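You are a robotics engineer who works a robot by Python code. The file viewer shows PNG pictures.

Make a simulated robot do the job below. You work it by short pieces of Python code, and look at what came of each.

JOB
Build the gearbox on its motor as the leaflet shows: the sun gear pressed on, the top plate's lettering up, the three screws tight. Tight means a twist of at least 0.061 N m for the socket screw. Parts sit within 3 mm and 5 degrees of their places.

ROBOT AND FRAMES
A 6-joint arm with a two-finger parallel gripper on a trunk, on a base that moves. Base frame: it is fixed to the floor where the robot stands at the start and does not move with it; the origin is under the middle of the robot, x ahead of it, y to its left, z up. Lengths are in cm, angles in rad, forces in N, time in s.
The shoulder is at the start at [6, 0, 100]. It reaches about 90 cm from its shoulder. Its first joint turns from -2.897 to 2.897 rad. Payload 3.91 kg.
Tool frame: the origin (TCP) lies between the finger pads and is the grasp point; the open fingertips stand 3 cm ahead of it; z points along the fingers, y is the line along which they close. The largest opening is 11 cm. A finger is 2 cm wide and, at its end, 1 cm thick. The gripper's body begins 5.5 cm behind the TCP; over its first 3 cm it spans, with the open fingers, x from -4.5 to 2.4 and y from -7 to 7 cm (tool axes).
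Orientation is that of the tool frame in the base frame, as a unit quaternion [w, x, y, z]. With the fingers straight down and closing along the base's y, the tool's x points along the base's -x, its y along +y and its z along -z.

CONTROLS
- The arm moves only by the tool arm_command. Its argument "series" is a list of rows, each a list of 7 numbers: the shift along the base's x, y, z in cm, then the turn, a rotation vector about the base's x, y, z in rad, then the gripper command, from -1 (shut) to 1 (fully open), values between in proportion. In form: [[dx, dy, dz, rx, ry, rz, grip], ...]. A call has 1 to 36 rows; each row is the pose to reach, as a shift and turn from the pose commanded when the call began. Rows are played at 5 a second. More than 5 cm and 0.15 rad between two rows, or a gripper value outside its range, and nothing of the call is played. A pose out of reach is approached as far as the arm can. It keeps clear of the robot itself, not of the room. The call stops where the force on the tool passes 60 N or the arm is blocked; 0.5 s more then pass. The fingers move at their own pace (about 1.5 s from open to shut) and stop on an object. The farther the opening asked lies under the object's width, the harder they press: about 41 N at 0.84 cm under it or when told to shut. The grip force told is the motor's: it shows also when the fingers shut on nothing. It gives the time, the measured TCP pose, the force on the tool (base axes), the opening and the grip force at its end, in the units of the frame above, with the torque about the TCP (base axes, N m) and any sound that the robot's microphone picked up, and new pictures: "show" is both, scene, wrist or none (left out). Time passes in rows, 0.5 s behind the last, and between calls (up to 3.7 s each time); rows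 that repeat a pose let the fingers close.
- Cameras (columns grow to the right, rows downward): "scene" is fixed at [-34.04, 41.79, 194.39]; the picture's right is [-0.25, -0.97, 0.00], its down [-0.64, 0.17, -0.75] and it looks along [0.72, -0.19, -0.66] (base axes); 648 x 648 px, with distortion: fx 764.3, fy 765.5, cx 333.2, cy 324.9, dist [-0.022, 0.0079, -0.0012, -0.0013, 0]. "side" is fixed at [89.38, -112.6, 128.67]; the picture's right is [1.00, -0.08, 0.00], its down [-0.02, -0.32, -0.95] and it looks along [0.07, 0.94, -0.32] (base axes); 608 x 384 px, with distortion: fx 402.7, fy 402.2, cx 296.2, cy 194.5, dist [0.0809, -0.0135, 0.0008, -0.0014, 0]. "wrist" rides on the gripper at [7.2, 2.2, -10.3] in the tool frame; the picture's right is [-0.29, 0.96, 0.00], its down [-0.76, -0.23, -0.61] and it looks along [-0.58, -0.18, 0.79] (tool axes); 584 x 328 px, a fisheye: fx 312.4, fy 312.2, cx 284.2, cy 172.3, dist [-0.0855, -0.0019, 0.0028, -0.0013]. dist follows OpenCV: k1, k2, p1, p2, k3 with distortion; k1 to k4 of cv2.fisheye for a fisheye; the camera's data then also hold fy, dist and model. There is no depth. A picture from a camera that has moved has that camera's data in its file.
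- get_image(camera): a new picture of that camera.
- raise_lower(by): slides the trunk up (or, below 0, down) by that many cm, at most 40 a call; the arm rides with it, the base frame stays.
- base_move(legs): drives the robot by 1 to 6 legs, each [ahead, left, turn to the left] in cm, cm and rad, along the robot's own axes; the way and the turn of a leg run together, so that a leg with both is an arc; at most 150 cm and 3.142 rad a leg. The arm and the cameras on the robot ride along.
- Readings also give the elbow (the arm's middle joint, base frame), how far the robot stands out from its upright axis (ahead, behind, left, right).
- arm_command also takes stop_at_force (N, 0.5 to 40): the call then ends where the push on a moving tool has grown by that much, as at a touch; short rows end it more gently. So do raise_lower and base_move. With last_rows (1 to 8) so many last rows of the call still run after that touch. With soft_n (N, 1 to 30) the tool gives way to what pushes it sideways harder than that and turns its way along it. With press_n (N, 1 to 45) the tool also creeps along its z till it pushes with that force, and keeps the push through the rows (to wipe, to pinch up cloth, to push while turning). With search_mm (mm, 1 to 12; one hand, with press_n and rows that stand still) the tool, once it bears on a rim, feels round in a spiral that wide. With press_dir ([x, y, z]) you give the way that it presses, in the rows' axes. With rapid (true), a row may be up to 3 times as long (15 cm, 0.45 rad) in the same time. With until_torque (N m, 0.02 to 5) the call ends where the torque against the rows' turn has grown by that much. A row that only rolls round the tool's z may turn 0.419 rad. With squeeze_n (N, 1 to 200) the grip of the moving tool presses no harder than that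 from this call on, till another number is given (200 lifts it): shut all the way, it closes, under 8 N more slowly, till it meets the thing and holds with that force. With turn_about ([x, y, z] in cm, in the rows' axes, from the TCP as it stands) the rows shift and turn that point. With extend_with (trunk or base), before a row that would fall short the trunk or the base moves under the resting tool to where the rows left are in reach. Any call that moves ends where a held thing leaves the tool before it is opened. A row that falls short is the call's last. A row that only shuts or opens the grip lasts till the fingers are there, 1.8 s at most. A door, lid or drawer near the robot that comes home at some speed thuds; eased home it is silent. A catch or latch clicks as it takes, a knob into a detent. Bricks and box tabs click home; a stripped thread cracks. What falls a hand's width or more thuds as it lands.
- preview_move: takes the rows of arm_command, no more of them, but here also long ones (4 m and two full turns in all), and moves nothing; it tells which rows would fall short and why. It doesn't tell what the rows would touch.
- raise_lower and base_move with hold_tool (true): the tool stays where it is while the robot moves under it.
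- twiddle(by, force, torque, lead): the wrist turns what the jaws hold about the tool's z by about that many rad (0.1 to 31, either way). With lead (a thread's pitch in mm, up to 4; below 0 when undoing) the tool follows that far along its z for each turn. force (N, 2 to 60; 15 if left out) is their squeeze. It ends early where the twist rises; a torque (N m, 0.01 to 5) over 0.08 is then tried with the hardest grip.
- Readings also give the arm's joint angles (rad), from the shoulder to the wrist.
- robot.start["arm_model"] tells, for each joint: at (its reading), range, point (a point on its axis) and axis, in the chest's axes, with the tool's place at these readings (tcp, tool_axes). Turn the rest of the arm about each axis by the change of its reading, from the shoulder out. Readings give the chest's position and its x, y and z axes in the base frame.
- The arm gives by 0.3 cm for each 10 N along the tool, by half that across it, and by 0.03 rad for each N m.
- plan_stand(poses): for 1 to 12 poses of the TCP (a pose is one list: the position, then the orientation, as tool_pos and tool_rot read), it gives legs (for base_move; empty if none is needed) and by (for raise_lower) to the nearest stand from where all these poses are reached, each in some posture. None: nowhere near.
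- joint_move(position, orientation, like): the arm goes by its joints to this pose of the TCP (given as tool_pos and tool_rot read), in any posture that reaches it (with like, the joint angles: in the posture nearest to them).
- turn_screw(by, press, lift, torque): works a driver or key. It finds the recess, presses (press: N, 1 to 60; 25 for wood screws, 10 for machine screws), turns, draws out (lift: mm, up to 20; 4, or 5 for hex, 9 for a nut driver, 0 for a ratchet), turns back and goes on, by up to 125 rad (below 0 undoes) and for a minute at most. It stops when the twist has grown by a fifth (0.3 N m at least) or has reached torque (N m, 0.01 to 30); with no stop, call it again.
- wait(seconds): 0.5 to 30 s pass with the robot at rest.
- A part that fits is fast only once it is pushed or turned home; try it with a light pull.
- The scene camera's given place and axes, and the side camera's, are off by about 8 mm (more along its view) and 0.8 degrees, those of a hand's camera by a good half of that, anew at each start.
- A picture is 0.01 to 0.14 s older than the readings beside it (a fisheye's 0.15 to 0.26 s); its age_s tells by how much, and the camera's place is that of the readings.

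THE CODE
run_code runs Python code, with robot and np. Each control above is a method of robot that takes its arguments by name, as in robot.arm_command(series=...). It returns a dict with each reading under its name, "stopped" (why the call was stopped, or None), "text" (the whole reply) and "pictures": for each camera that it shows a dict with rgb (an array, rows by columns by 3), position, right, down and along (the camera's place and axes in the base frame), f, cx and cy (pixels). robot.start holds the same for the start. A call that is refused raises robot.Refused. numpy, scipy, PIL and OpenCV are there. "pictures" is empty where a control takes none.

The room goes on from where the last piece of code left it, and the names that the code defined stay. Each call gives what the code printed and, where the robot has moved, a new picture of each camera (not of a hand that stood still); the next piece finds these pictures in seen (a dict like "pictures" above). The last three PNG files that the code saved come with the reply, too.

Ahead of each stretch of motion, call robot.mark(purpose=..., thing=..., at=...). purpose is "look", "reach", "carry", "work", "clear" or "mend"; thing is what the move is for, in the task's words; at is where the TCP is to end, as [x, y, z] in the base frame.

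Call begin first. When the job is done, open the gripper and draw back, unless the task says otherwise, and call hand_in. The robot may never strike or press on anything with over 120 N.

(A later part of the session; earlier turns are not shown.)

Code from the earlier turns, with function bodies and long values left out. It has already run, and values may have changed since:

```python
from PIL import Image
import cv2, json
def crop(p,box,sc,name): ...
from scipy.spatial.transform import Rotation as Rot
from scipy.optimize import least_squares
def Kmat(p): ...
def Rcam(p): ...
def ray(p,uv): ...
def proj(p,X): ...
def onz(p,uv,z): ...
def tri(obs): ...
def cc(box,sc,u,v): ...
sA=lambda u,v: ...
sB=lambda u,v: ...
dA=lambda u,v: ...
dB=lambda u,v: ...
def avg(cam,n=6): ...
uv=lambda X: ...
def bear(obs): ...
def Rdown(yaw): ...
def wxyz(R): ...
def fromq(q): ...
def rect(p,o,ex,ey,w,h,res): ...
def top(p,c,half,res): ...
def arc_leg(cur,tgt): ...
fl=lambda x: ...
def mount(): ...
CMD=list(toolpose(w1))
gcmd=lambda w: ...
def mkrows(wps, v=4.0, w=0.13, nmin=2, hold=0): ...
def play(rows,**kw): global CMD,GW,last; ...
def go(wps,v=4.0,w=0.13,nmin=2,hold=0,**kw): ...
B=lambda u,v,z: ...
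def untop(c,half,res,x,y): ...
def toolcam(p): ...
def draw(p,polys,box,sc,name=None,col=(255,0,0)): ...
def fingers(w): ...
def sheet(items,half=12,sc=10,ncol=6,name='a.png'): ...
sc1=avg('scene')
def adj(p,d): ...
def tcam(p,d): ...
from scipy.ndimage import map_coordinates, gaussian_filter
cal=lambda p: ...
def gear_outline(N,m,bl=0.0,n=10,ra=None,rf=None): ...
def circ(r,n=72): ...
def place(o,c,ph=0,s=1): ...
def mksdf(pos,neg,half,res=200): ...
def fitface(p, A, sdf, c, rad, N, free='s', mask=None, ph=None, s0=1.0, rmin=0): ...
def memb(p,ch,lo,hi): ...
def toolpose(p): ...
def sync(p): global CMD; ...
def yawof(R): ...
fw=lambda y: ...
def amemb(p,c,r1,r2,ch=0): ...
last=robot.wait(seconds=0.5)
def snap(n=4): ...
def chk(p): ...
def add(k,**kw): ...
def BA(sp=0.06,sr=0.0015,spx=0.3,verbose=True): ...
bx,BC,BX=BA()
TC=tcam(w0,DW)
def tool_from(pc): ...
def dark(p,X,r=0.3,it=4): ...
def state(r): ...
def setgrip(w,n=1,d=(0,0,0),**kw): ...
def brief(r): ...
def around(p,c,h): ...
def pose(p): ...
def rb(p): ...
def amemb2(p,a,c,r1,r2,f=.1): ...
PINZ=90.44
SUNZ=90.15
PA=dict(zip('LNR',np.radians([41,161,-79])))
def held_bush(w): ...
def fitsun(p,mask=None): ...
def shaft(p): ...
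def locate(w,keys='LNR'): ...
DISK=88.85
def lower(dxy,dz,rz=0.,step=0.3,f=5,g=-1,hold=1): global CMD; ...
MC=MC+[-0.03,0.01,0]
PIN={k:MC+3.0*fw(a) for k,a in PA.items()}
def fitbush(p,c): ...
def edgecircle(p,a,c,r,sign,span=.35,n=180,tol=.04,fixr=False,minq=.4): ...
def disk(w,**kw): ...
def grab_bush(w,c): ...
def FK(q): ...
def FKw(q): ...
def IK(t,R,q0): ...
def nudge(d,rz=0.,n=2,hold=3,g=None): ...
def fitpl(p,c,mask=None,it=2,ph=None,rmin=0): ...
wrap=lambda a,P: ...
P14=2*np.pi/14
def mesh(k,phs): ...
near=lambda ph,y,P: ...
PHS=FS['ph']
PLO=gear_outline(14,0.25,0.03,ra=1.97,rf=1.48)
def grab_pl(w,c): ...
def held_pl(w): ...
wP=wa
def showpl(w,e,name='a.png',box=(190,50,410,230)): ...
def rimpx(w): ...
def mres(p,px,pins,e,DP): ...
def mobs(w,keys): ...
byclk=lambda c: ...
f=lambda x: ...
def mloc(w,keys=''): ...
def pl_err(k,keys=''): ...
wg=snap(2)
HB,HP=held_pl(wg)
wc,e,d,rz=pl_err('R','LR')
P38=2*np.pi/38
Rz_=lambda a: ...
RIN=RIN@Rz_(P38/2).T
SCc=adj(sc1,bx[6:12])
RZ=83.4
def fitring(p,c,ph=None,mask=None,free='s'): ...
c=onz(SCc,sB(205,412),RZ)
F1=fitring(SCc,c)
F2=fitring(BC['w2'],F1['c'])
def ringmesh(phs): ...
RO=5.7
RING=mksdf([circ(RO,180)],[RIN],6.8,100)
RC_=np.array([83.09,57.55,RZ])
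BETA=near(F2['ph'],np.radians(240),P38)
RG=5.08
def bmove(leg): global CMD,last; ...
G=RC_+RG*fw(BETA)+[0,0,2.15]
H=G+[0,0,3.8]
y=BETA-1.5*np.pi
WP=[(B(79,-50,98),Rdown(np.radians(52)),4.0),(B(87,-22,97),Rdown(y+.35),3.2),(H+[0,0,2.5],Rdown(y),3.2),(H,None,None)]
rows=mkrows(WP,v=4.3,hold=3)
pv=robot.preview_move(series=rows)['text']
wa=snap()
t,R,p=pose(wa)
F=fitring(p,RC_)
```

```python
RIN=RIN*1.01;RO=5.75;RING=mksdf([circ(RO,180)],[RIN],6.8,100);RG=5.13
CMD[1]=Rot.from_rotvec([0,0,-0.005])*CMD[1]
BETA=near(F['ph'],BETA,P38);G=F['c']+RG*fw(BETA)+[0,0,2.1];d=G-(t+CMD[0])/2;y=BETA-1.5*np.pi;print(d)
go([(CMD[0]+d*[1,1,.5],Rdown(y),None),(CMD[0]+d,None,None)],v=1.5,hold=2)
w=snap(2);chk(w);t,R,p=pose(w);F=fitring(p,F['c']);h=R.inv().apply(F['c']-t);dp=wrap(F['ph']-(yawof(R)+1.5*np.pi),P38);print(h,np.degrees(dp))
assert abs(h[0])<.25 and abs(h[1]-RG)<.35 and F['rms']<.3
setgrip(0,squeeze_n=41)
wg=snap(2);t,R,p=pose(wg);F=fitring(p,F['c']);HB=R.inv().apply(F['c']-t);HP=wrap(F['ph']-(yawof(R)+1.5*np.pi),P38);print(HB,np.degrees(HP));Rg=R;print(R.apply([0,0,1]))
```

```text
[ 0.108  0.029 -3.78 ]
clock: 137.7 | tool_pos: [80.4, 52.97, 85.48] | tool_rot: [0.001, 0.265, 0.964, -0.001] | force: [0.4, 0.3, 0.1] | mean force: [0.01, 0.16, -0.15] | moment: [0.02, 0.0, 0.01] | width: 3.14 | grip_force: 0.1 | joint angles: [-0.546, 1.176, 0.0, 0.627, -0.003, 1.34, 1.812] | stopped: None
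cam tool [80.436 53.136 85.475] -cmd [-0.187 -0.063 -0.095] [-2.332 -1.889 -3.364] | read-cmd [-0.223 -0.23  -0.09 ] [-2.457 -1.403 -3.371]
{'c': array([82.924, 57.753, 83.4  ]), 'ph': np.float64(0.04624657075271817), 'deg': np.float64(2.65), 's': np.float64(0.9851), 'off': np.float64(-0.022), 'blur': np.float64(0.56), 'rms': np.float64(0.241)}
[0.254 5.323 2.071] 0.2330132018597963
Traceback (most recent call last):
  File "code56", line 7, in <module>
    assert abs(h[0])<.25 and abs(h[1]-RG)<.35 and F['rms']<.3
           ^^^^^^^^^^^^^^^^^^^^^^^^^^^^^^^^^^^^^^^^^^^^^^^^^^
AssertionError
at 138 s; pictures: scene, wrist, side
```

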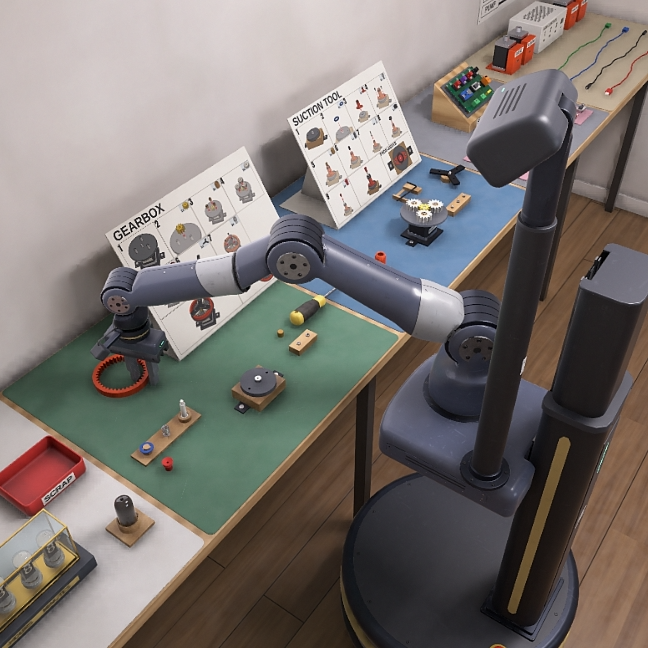

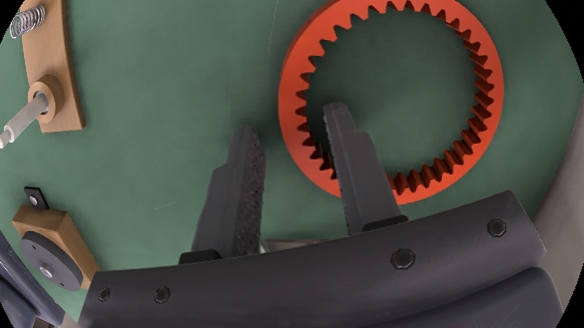

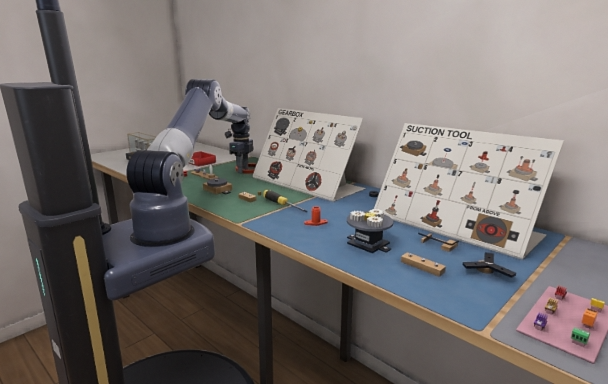

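```python
d=R.apply([0.12,0.19,0]);d[2]=0
setgrip(0,n=5,d=d,squeeze_n=41)
wg=snap(3);t,R,p=pose(wg);F=fitring(p,F['c']);F=fitring(p,F['c'],free='z');HB=R.inv().apply(F['c']-t);HP=wrap(F['ph']-(yawof(R)+1.5*np.pi),P38);print(HB,np.degrees(HP));Rg=R;print(R.apply([0,0,1]))
draw(p,[place(RIN,F['c'],F['ph'],F['s']),place(circ(RO),F['c'],0,F['s']),place(circ(RO),F['c']-[0,0,1.3],0,F['s'])],(250,0,520,220),5,'a.png');
```

```text
clock: 138.8 | tool_pos: [80.56, 53.2, 85.66] | tool_rot: [0.002, 0.265, 0.964, -0.003] | force: [-0.5, -0.2, 0.4] | mean force: [-0.03, 0.3, 0.02] | moment: [-0.04, 0.0, 0.02] | width: 1.04 | grip_force: 40.9 | joint angles: [-0.546, 1.189, 0.0, 0.6, -0.003, 1.356, 1.812] | stopped: None
{'c': array([83.018, 57.663, 83.4  ]), 'ph': np.float64(0.04527273263934532), 'deg': np.float64(2.59), 's': np.float64(0.9927), 'off': np.float64(-0.029), 'blur': np.float64(0.64), 'rms': np.float64(0.304)}
{'c': array([83.076, 57.657, 83.314]), 'ph': np.float64(0.04527232711064223), 'deg': np.float64(2.59), 's': 1.0, 'off': np.float64(-0.029), 'blur': np.float64(0.64), 'rms': np.float64(0.305)}
[0.027 5.079 2.275] 0.1449358196227206
[ 0.002 -0.007 -1.   ]
at 139 s; pictures: scene, wrist, side, a.png
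```

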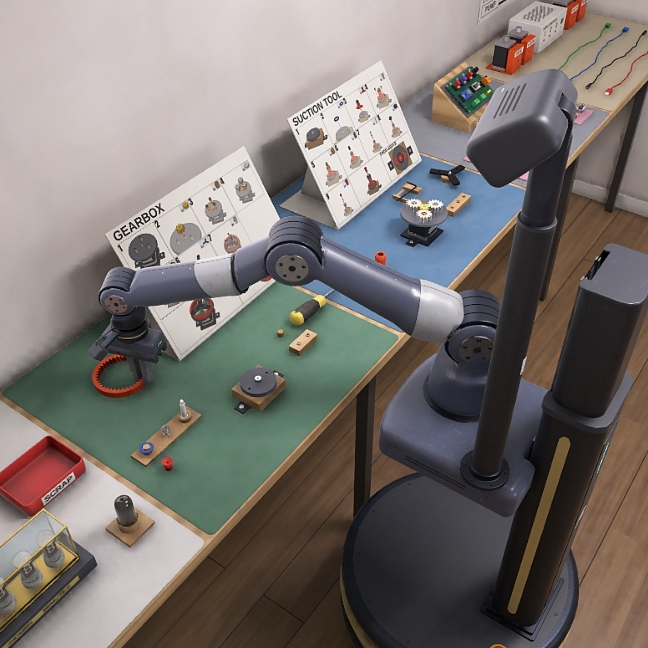

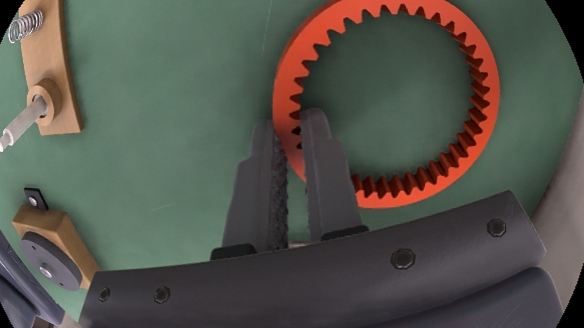

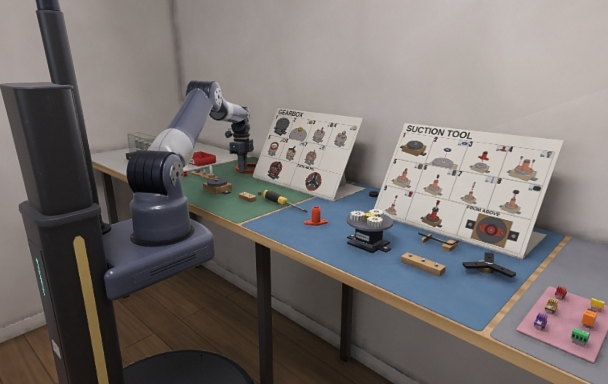

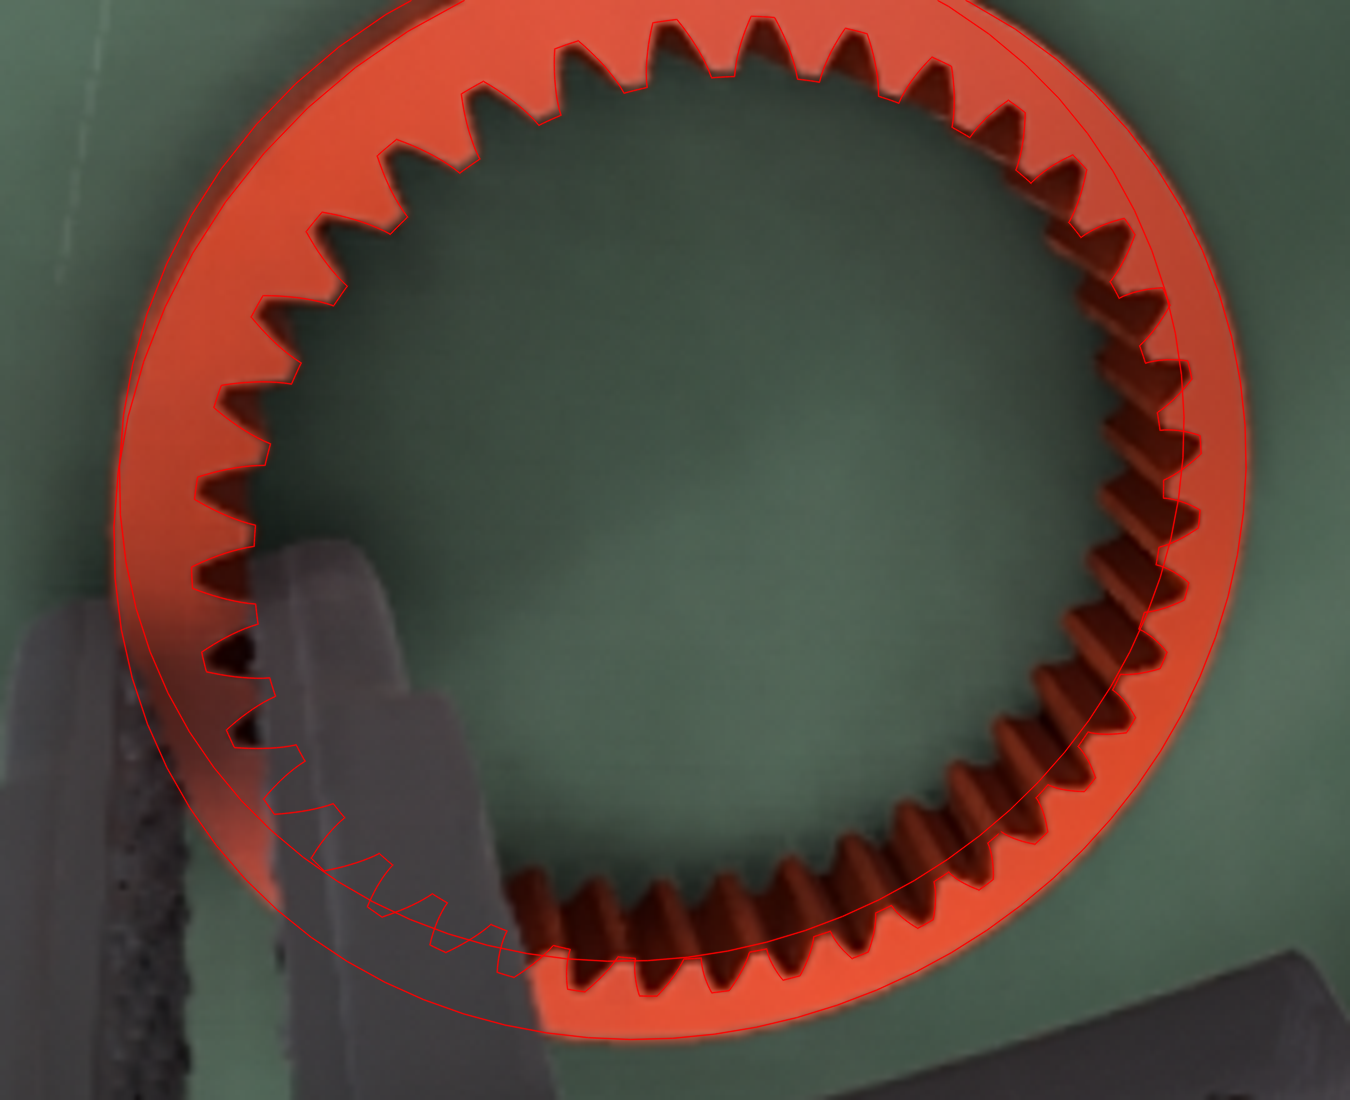

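```python
RT=1.22
y=near(ringmesh(PHS),np.radians(221),P38)-1.5*np.pi-HP;T=np.r_[MC[:2],SUNZ+0.9]-Rdown(y).apply(HB+[0,0,RT]);print(np.degrees(y),T,uv(T))
robot.mark(purpose='carry',thing='ring gear',at=fl(T-[0,0,2.2]))
go([(CMD[0]+[0,0,3.5],None,None),(B(86,-17,95.5),None,None),(B(76,-40,97),Rdown(y+.15),None),(B(72,-76,97.5),None,None),(T+[0,0,1.5],Rdown(y),None),(T,None,None)],v=4.0,hold=4)
wb=snap();chk(wb);t,R,p=pose(wb);F=fitring(p,t+R.apply(HB),free='z');print(R.inv().apply(F['c']-t),np.degrees(wrap(F['ph']-(yawof(R)+1.5*np.pi),P38)));E=locate(wb)
draw(p,[place(RIN,F['c'],F['ph'],F['s']),place(circ(RO),F['c'],0,F['s'])]+[place(circ(.42),PIN[k]) for k in PIN],(250,0,520,220),5,'a.png');
```

```text
-48.89048246570354 [112.322 -21.609  94.545] [ 70.751 -89.875]
clock: 146.1 | tool_pos: [112.39, -21.66, 94.5] | tool_rot: [0.001, 0.416, 0.909, 0.0] | force: [0.0, 0.2, -0.8] | mean force: [-0.1, 0.1, -0.63] | moment: [0.01, 0.0, 0.02] | width: 1.04 | grip_force: 41.4 | joint angles: [0.977, 0.723, 0.0, 1.197, -0.002, 1.22, 0.609] | stopped: None
cam tool [112.409 -21.701  94.445] -cmd [ 0.087 -0.093 -0.1  ] [-3.056 -0.315 -1.709] | read-cmd [ 0.068 -0.051 -0.045] [-0.828 -1.821 -5.088]
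{'c': array([116.222, -18.327,  92.176]), 'ph': np.float64(0.05607297719660911), 'deg': np.float64(3.21), 's': 1.0, 'off': np.float64(-0.011), 'blur': np.float64(0.56), 'rms': np.float64(0.308)}
[0.036 5.086 2.294] 0.19265789258400906
{'L': array([-0.071,  0.038,  0.   ]), 'N': array([-0.099,  0.032,  0.   ]), 'R': array([-0.097,  0.029,  0.   ]), 'S': array([-0.09 ,  0.035,  0.   ])}
at 146 s; pictures: scene, wrist, side, a.png
```

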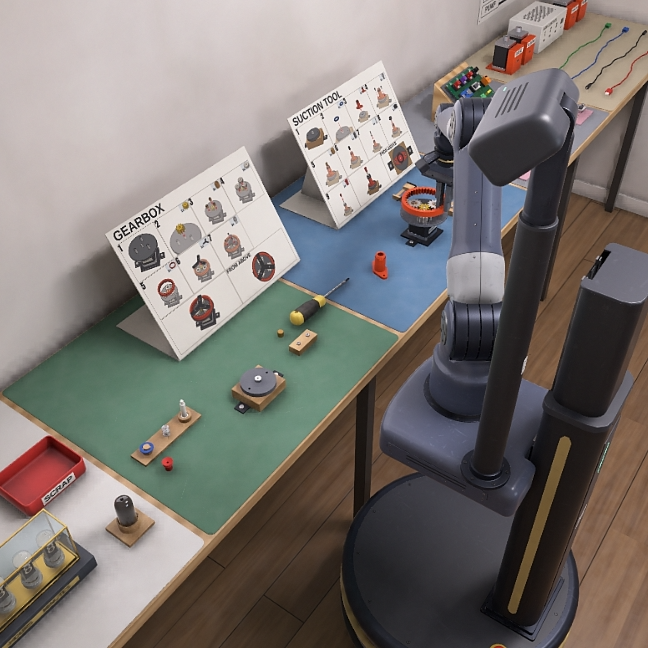

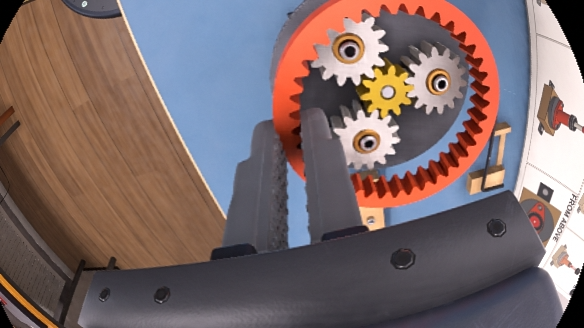

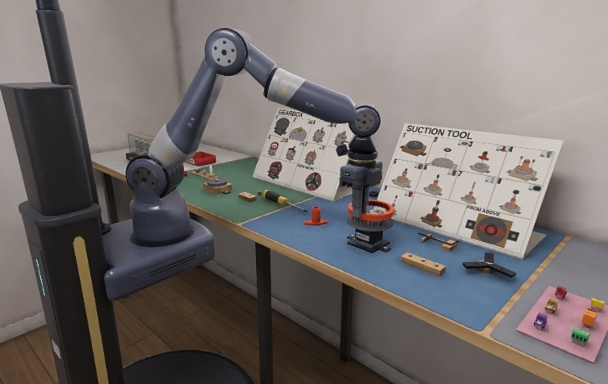

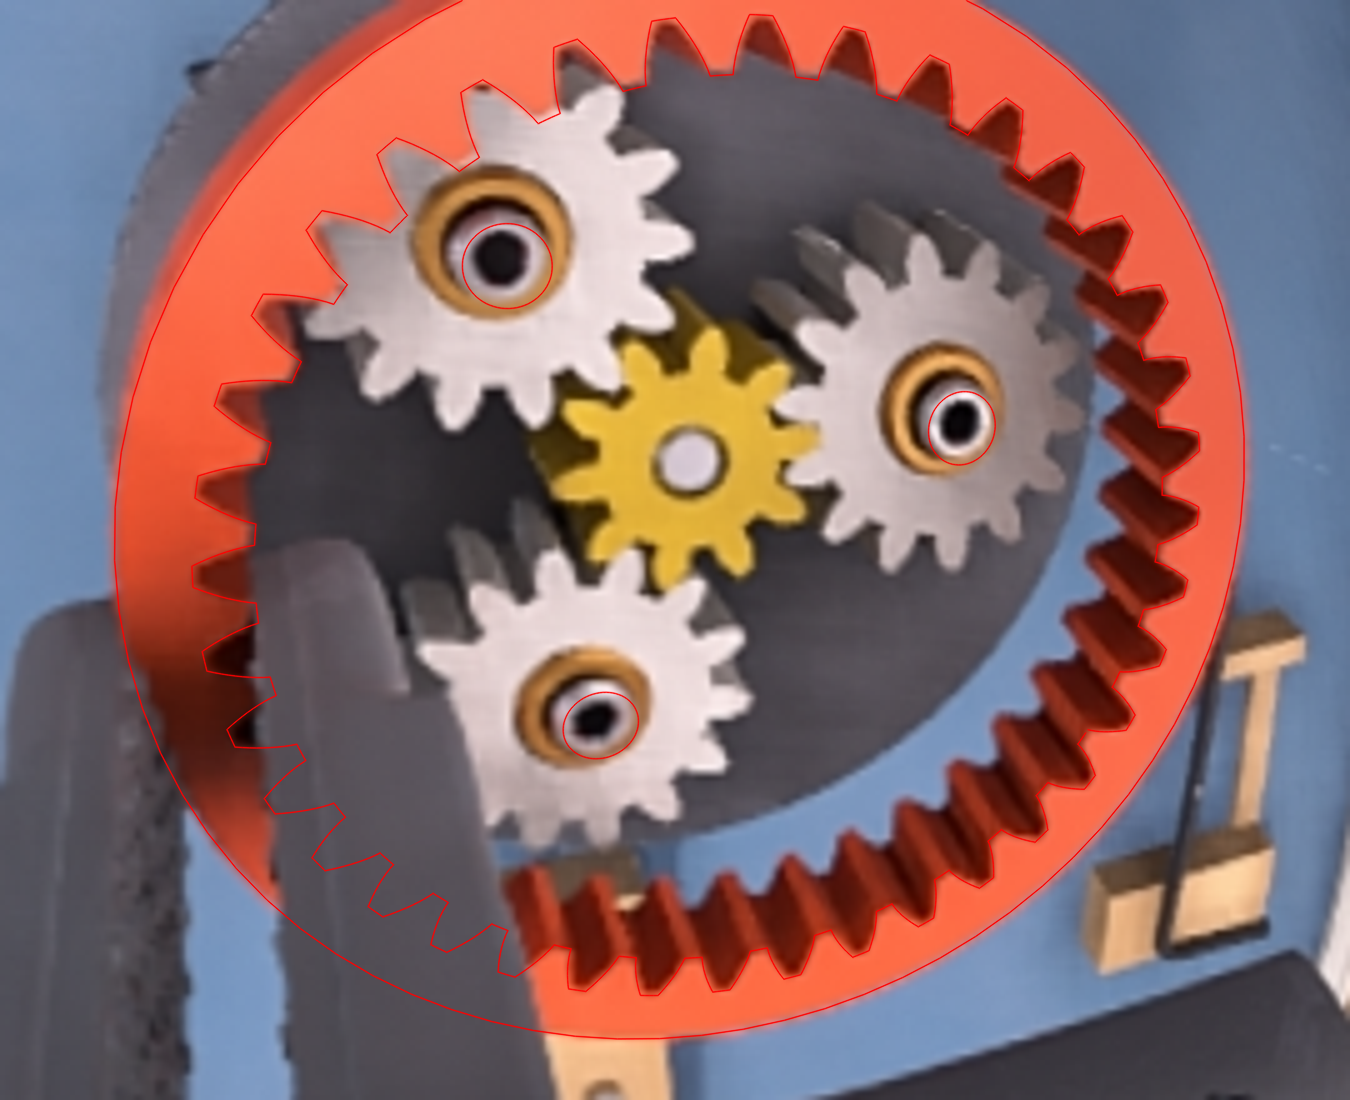

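```python
HB=R.inv().apply(F['c']-t);HP=wrap(F['ph']-(yawof(R)+1.5*np.pi),P38)
def ploc(w):
    t,R,p=pose(w);q={k:proj(p,dark(p,PIN[k])) for k in PIN}
    f=lambda x:np.concatenate([(onz(p,q[k],PINZ+x[2])-(MC+x[:3]+3*fw(PA[k]+x[3])))[:2] for k in PIN]+[[x[2]*.15]])
    s=least_squares(f,np.zeros(4));print('ploc',s.x,np.abs(s.fun).max().round(3));return s.x
x=ploc(wb);e=x[:3]
PLS={}
for k in PIN:
    Fk=fitpl(p,np.r_[PIN[k][:2],90.06]+e,rmin=.9,ph=mesh(k,PHS));PLS[k]=(Fk['c']-e,Fk['ph']-x[3]);print(k,Fk['c']-e-PIN[k],np.degrees(wrap(PLS[k][1]-mesh(k,PHS),P14)))
pts=np.vstack([place(PLO,c_,ph_)[:,:2] for c_,ph_ in PLS.values()])
def clear(v): return -RING((pts-MC[:2]-v[:2])@Rz_(ringmesh(PHS)+v[2]/4.75)).max()
from scipy.optimize import minimize
s=minimize(lambda v:-clear(v),np.zeros(3),method='Nelder-Mead',options=dict(initial_simplex=np.vstack([np.zeros(3),np.eye(3)*.04])));print(clear(np.zeros(3)),s.x,-s.fun);RB=s.x
def ring_err():
    w=snap();t,R,p=pose(w);x=ploc(w);d=np.r_[MC[:2]+RB[:2]*.7,90.07]+x[:3]-(t+R.apply(HB+[0,0,RT]));rz=wrap(ringmesh(PHS)+.7*RB[2]/4.75+x[3]-(yawof(R)+1.5*np.pi+HP),P38);print('err',d,np.degrees(rz),R.apply([0,0,1]));return w,d,rz
w,d,rz=ring_err()
```

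```text
ploc [-0.108  0.041  0.037 -0.001] 0.009
{'c': array([118.253, -16.279,  90.097]), 'ph': np.float64(0.0597957082104737), 'deg': np.float64(3.43), 's': np.float64(0.9787), 'off': np.float64(0.017), 'blur': np.float64(0.29), 'rms': np.float64(0.243)}
L [-0.034 -0.039 -0.38 ] 0.38740898959982567
{'c': array([113.581, -17.255,  90.097]), 'ph': np.float64(0.28961536118993175), 'deg': np.float64(16.59), 's': np.float64(0.7668), 'off': np.float64(0.08), 'blur': np.float64(1.5), 'rms': np.float64(0.331)}
N [ 0.394 -0.024 -0.38 ] -12.159180559801767
{'c': array([116.594, -21.236,  90.097]), 'ph': np.float64(0.05751844834362567), 'deg': np.float64(3.3), 's': np.float64(0.9791), 'off': np.float64(0.007), 'blur': np.float64(0.36), 'rms': np.float64(0.232)}
R [-0.002 -0.084 -0.38 ] 0.25693161037492973
0.013783579898705916 [-0.051 -0.07   0.038] 0.05581321704965242
ploc [-0.108  0.041  0.037 -0.001] 0.009
err [-0.235  0.073 -0.849] 0.38899844563093694 [ 0.001 -0.002 -1.   ]
at 146 s; pictures: none, as the robot has not moved
```

```python
PLS['N']=(PIN['N']+[-.044,.077,0],mesh('N',PHS)+np.radians(.29))
pts=np.vstack([place(PLO,c_,ph_)[:,:2] for c_,ph_ in PLS.values()])
s=minimize(lambda v:-clear(v),np.zeros(3),method='Nelder-Mead',options=dict(initial_simplex=np.vstack([np.zeros(3),np.eye(3)*.04])));print(clear(np.zeros(3)),s.x,-s.fun);RB=s.x
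w,d,rz=ring_err()
def about(d,rz,h): # TCP shift that moves held point h (tool frame) by d while turning rz
    a=CMD[1].apply(h);return np.array(d)-np.cross([0,0,rz],a)
nudge(about(np.r_[d[:2]*.6,-.58],rz*.6,HB),rz*.6)
w,d,rz=ring_err()
if np.linalg.norm(d[:2])>0.07:
    nudge(about(np.r_[d[:2]*.65,min(0,d[2]+.15)],rz*.6,HB),rz*.6);w,d,rz=ring_err()
assert np.linalg.norm(d[:2])<0.08
r=lower(d*.5,-d[2]+RT+0.05,step=.2,f=4,hold=3)
w,d,rz=ring_err();crop(w,(250,0,520,220),5,'a.png')
```

```text
0.006770872922707203 [ 0.012 -0.008 -0.037] 0.035604101172920274
ploc [-0.108  0.041  0.037 -0.001] 0.009
err [-0.191  0.116 -0.849] -0.2454608619359111 [ 0.001 -0.002 -1.   ]
clock: 147.2 | tool_pos: [112.16, -21.64, 94.0] | tool_rot: [0.001, 0.416, 0.909, 0.0] | force: [-0.5, 0.1, -0.6] | mean force: [-0.1, 0.08, -0.78] | moment: [-0.02, 0.01, -0.01] | width: 1.04 | grip_force: 41.3 | joint angles: [0.977, 0.721, 0.0, 1.216, -0.002, 1.203, 0.609] | stopped: None
ploc [-0.092  0.022  0.085 -0.003] 0.013
err [ 0.109 -0.002 -0.278] -0.32204558529261657 [ 0.    -0.001 -1.   ]
clock: 148.3 | tool_pos: [112.06, -21.78, 93.78] | tool_rot: [0.001, 0.416, 0.909, 0.0] | force: [1.3, 0.9, -0.6] | mean force: [0.38, -0.31, -0.53] | moment: [0.03, 0.01, -0.01] | width: 1.04 | grip_force: 40.7 | joint angles: [0.977, 0.721, 0.0, 1.22, -0.002, 1.199, 0.609] | stopped: None
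ploc [-0.14  -0.087  0.027 -0.005] 0.011
err [ 0.127 -0.011 -0.175] -0.4188007057272073 [ 0.    -0.002 -1.   ]
Traceback (most recent call last):
  File "code60", line 12, in <module>
    assert np.linalg.norm(d[:2])<0.08
           ^^^^^^^^^^^^^^^^^^^^^^^^^^
AssertionError
at 148 s; pictures: scene, wrist, side
```

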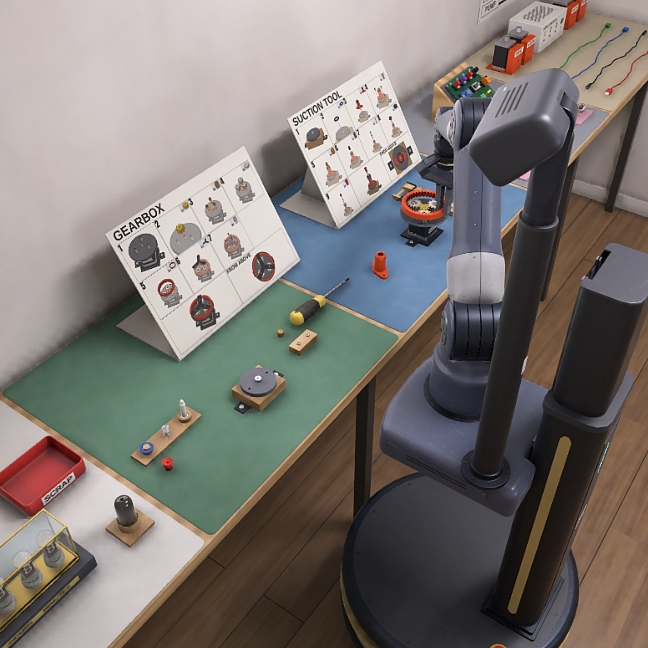

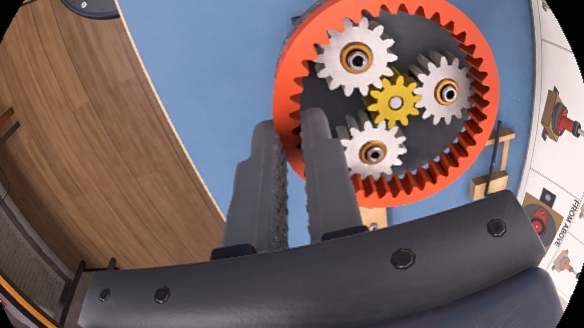

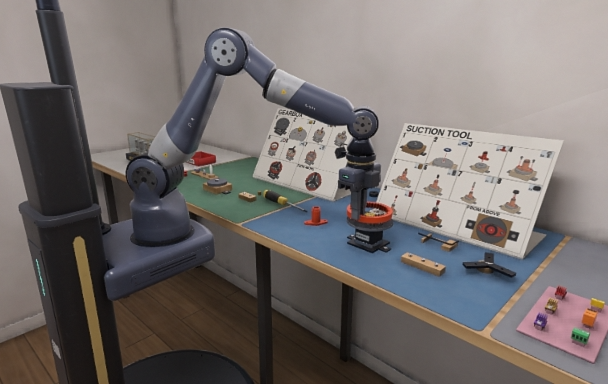

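```python
nudge(about([0.04,0,-.3],-0.003,HB),-0.003,n=3)
w,d,rz=ring_err();t,R,p=pose(w);F=fitring(p,t+R.apply(HB),free='z',ph=ringmesh(PHS));print(R.inv().apply(F['c']-t)-HB);crop(w,(250,0,520,220),5,'a.png')
```

```text
clock: 149.6 | tool_pos: [112.29, -21.52, 93.61] | tool_rot: [0.0, 0.419, 0.908, -0.001] | force: [-0.2, 0.9, -0.3] | mean force: [-0.3, 0.29, -0.33] | moment: [-0.03, 0.06, 0.02] | width: 1.04 | grip_force: 41.2 | joint angles: [0.976, 0.728, 0.0, 1.22, -0.003, 1.196, 0.62] | stopped: None
ploc [-0.083  0.091  0.036 -0.001] 0.006
err [ 0.017 -0.049  0.122] 0.2734159280691166 [-0.002 -0.002 -1.   ]
{'c': array([116.039, -18.109,  91.192]), 'ph': np.float64(0.047754015916003235), 'deg': np.float64(2.74), 's': 1.0, 'off': np.float64(-0.004), 'blur': np.float64(0.49), 'rms': np.float64(0.311)}
[0.004 0.001 0.012]
at 150 s; pictures: scene, wrist, side, a.png
```

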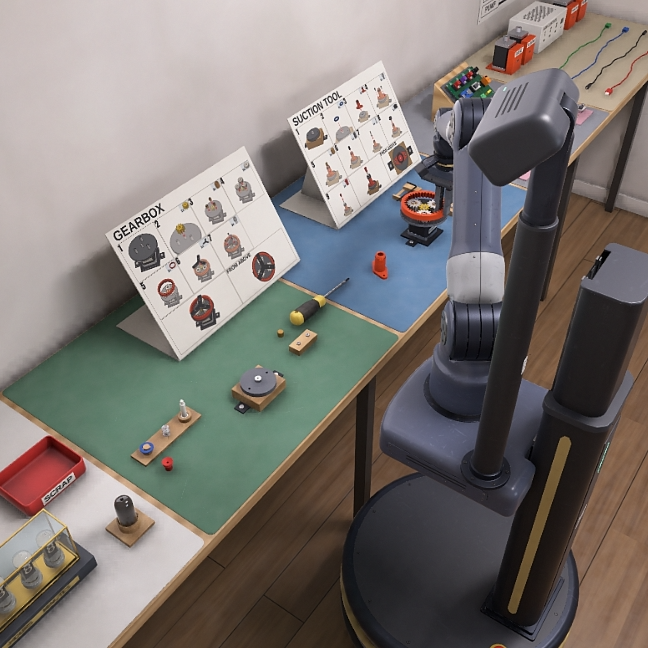

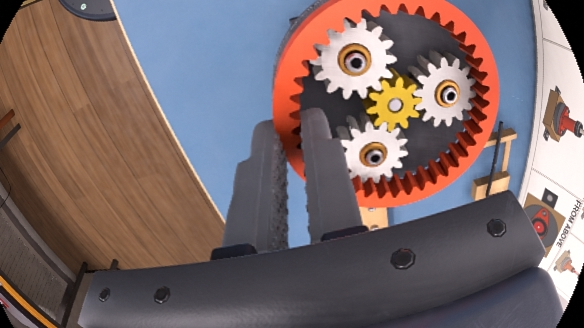

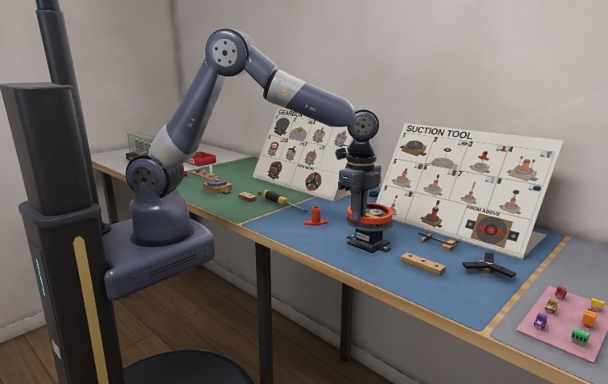

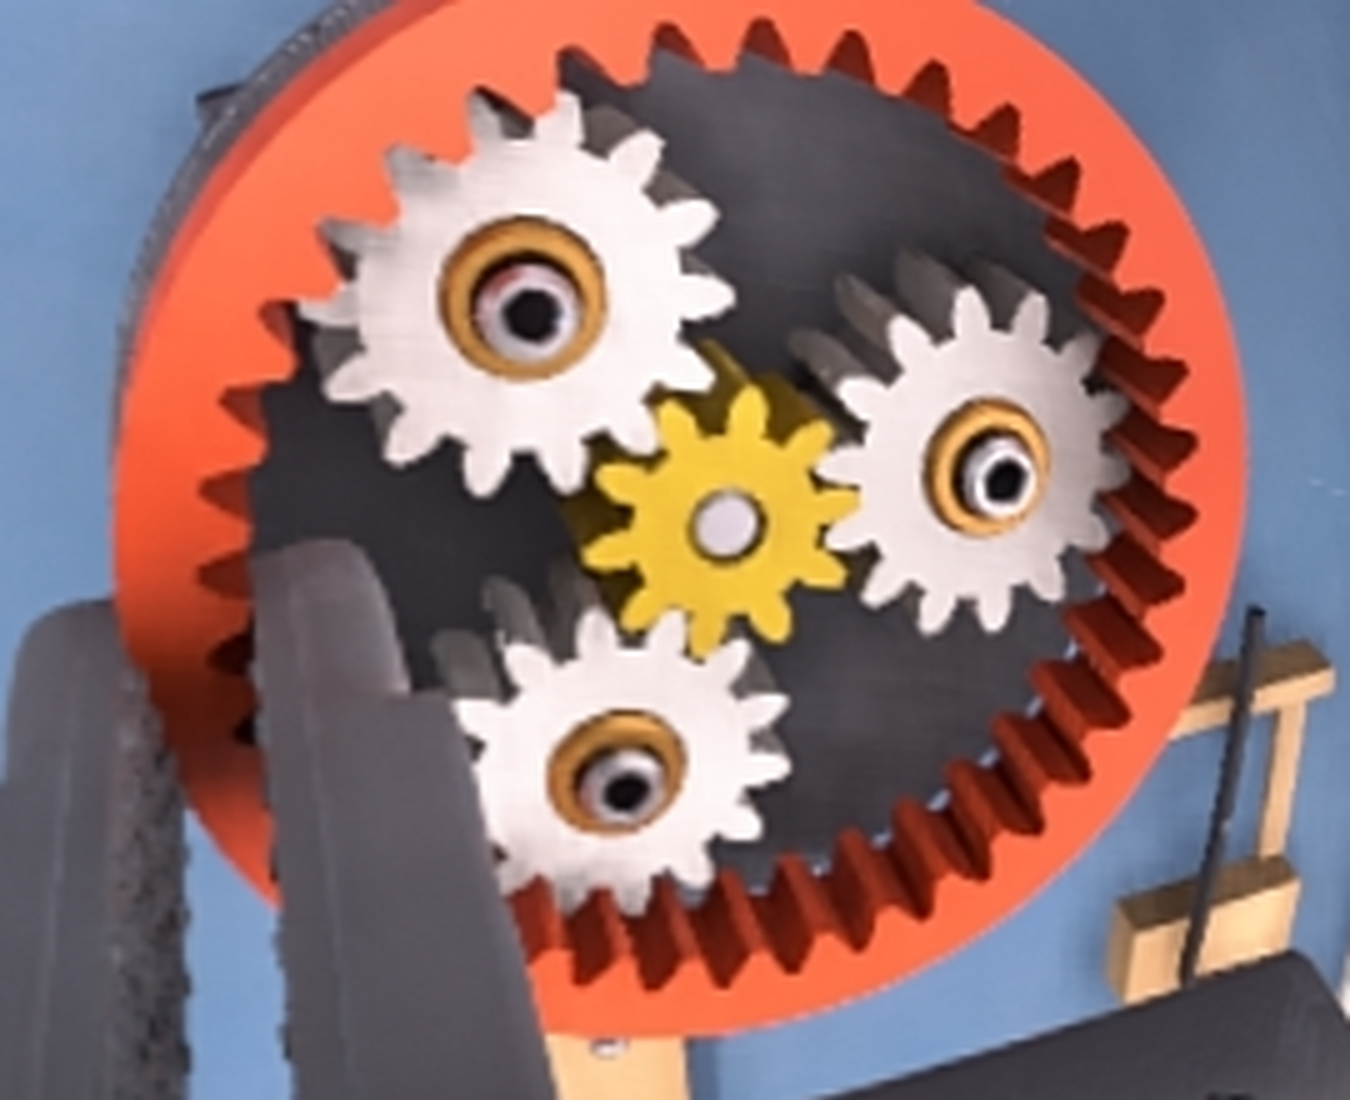

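```python
r=lower([-0.01,-0.01],-d[2]+RT+0.05,step=.2,f=4,hold=3)
w,d,rz=ring_err();t,R,p=pose(w);F=fitring(p,t+R.apply(HB),free='z',ph=ringmesh(PHS));print(R.inv().apply(F['c']-t)-HB);crop(w,(250,0,520,220),5,'a.png')
crop(avg('side'),(335,190,405,240),14,'b.png')
```

```text
clock: 151.8 | tool_pos: [112.12, -21.7, 92.41] | tool_rot: [0.001, 0.419, 0.908, -0.001] | force: [-0.3, -0.2, -0.1] | mean force: [0.28, -0.02, 0.23] | moment: [-0.03, -0.04, 0.02] | width: 1.04 | grip_force: 40.6 | joint angles: [0.977, 0.74, 0.0, 1.236, -0.002, 1.166, 0.618] | stopped: None
ploc [-0.096  0.035  0.028 -0.001] 0.007
err [0.081 0.073 1.266] 0.2298468002229677 [ 0.    -0.002 -1.   ]
{'c': array([115.952, -18.288,  90.058]), 'ph': np.float64(0.048710537886071104), 'deg': np.float64(2.79), 's': 1.0, 'off': np.float64(-0.008), 'blur': np.float64(0.51), 'rms': np.float64(0.31)}
[ 0.009 -0.007 -0.006]
at 152 s; pictures: scene, wrist, side, a.png, b.png
```

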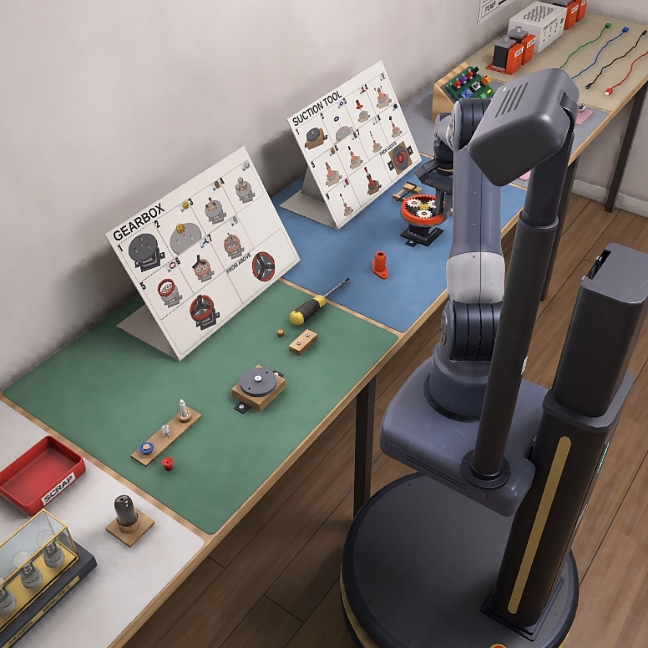

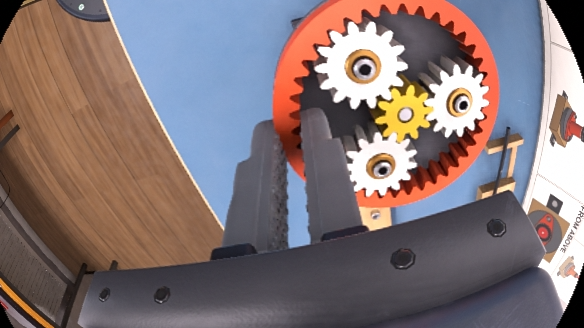

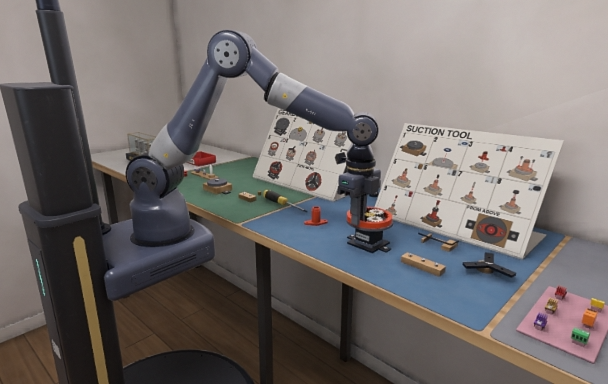

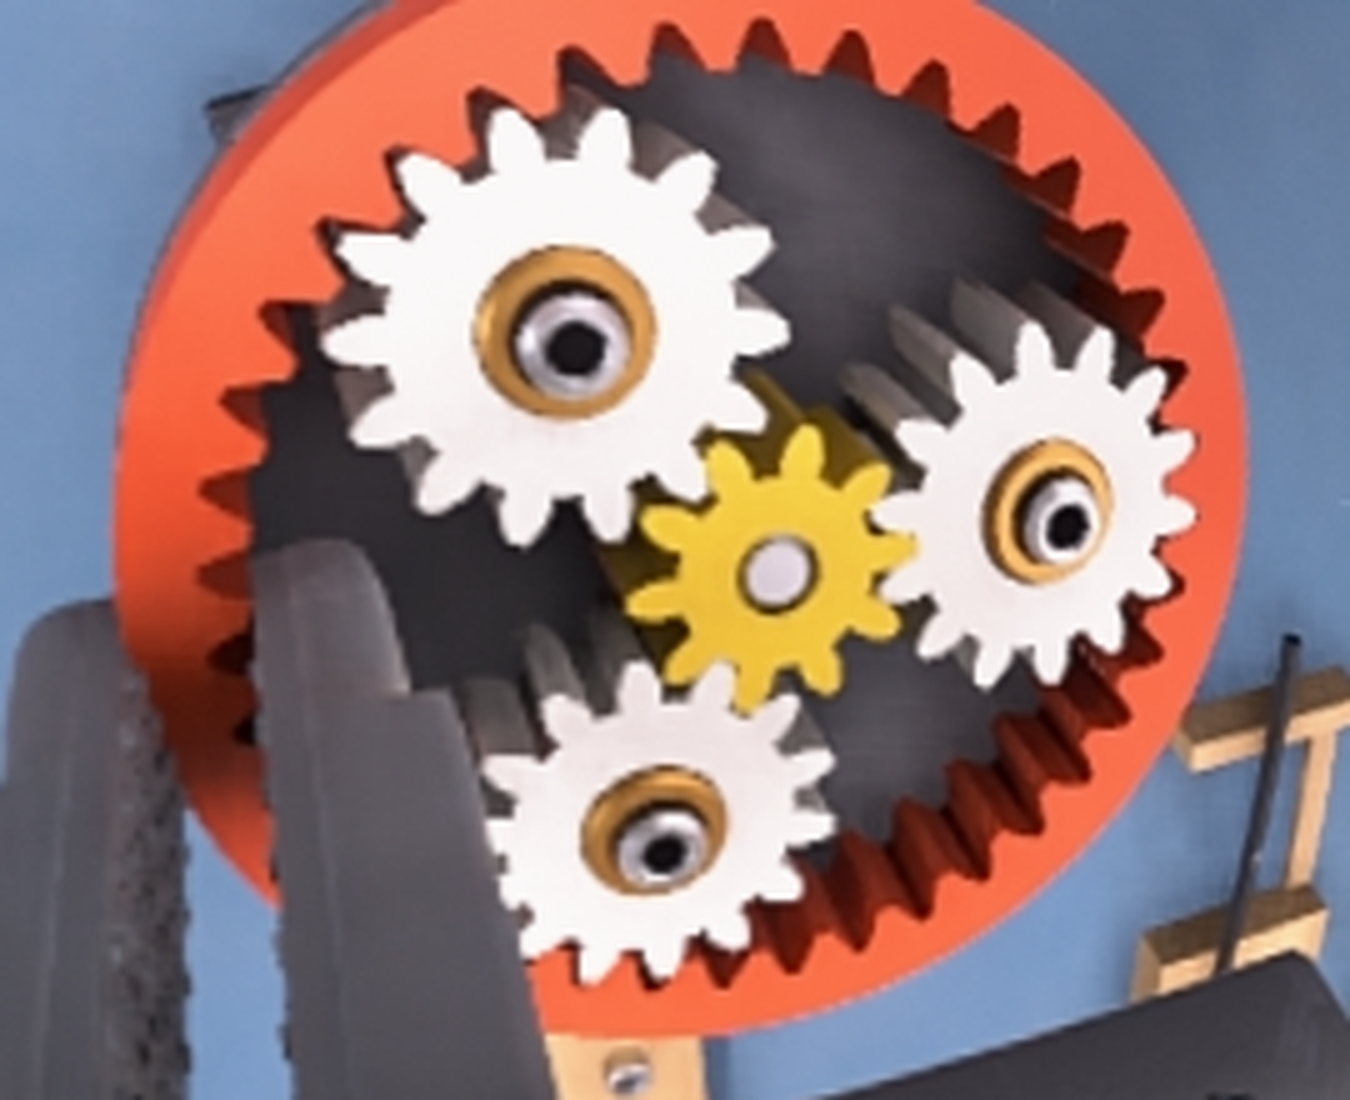

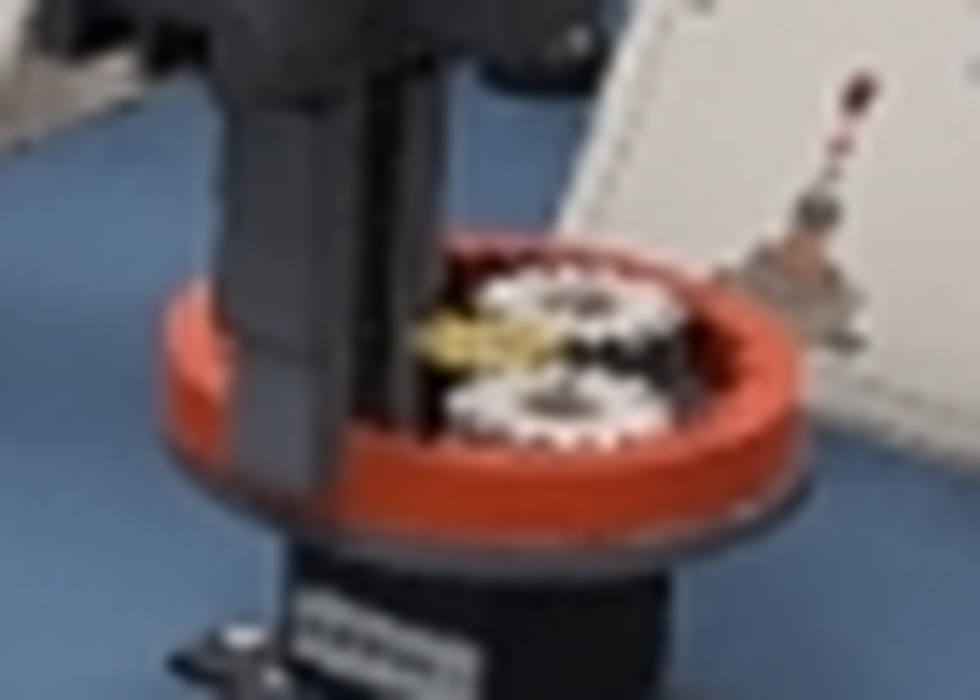

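```python
robot.mark(purpose='clear',thing='ring gear',at=fl(CMD[0]+[0,0,3.5]))
setgrip(1.6)
go([(CMD[0]+[0,0,3.5],None,None)],v=2,hold=3)
wr=snap(6);chk(wr);t,R,p=pose(wr);x=ploc(wr)
def fingermask(w,grow=4):
    m=np.ones((328,584),np.uint8);wd=w['rd']['width']/2
    for s in(1,-1):
        for (z0,z1,th) in((0.6,3,1.15),(-6,0.7,2.0)):
            q=proj(TC,np.array([(a,s*(wd+b),z) for a in(-1.05,1.05) for b in(0,th) for z in(z0,z1)]));cv2.fillConvexPoly(m,cv2.convexHull(np.round(q).astype(np.int32)),0)
    cv2.fillPoly(m,[np.array([(92,270),(300,245),(512,188),(560,270),(565,328),(76,328)])],0)
    return cv2.erode(m,np.ones((grow,grow),np.uint8))>0
F=fitring(p,np.r_[MC[:2],90.05]+x[:3],free='z',ph=ringmesh(PHS),mask=fingermask(wr));RREL=F['c']-x[:3]-MC;RPH=F['ph']-x[3];print(RREL,np.degrees(RPH))
draw(p,[place(RIN,F['c'],F['ph'],F['s']),place(circ(RO),F['c'],0,F['s'])]+[place(circ(.42),PIN[k]+x[:3]) for k in PIN],(250,0,520,200),5,'a.png');
# plate from earlier views
pv=[pose(wP)[2],BC['w7'],pose(byclk(34.0))[2],pose(byclk(106.1))[2]]
Image.fromarray(np.vstack([np.hstack([top(q,np.array([139.4,-34.1,84.1]),7,45) for q in pv[i:i+2]]) for i in(0,2)])).save('b.png')
```

```text
clock: 152.4 | tool_pos: [112.09, -21.69, 92.36] | tool_rot: [0.001, 0.419, 0.908, -0.001] | force: [0.7, -0.2, -0.3] | mean force: [-0.38, -0.06, 0.03] | moment: [0.04, 0.02, 0.0] | width: 1.65 | grip_force: 0.0 | joint angles: [0.977, 0.74, 0.0, 1.237, -0.002, 1.164, 0.618] | stopped: None
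clock: 153.5 | tool_pos: [112.35, -21.83, 95.89] | tool_rot: [0.001, 0.419, 0.908, -0.001] | force: [0.3, 0.3, 0.6] | mean force: [-0.21, -0.05, 0.15] | moment: [0.02, 0.03, 0.0] | width: 1.65 | grip_force: 0.2 | joint angles: [0.979, 0.702, 0.0, 1.187, -0.002, 1.255, 0.616] | stopped: None
cam tool [112.236 -21.623  95.839] -cmd [-0.041 -0.106 -0.051] [-2.304  0.123 -2.608] | read-cmd [ 0.072 -0.313  0.001] [-2.653 -0.981 -2.433]
ploc [ 0.009  0.062 -0.001  0.001] 0.003
{'c': array([116.066, -18.256,  89.966]), 'ph': np.float64(0.04996455265021093), 'deg': np.float64(2.86), 's': 1.0, 'off': np.float64(0.004), 'blur': np.float64(0.34), 'rms': np.float64(0.115)}
[-0.074 -0.068 -0.473] 2.8270071738426688
at 154 s; pictures: scene, wrist, side, a.png, b.png
```

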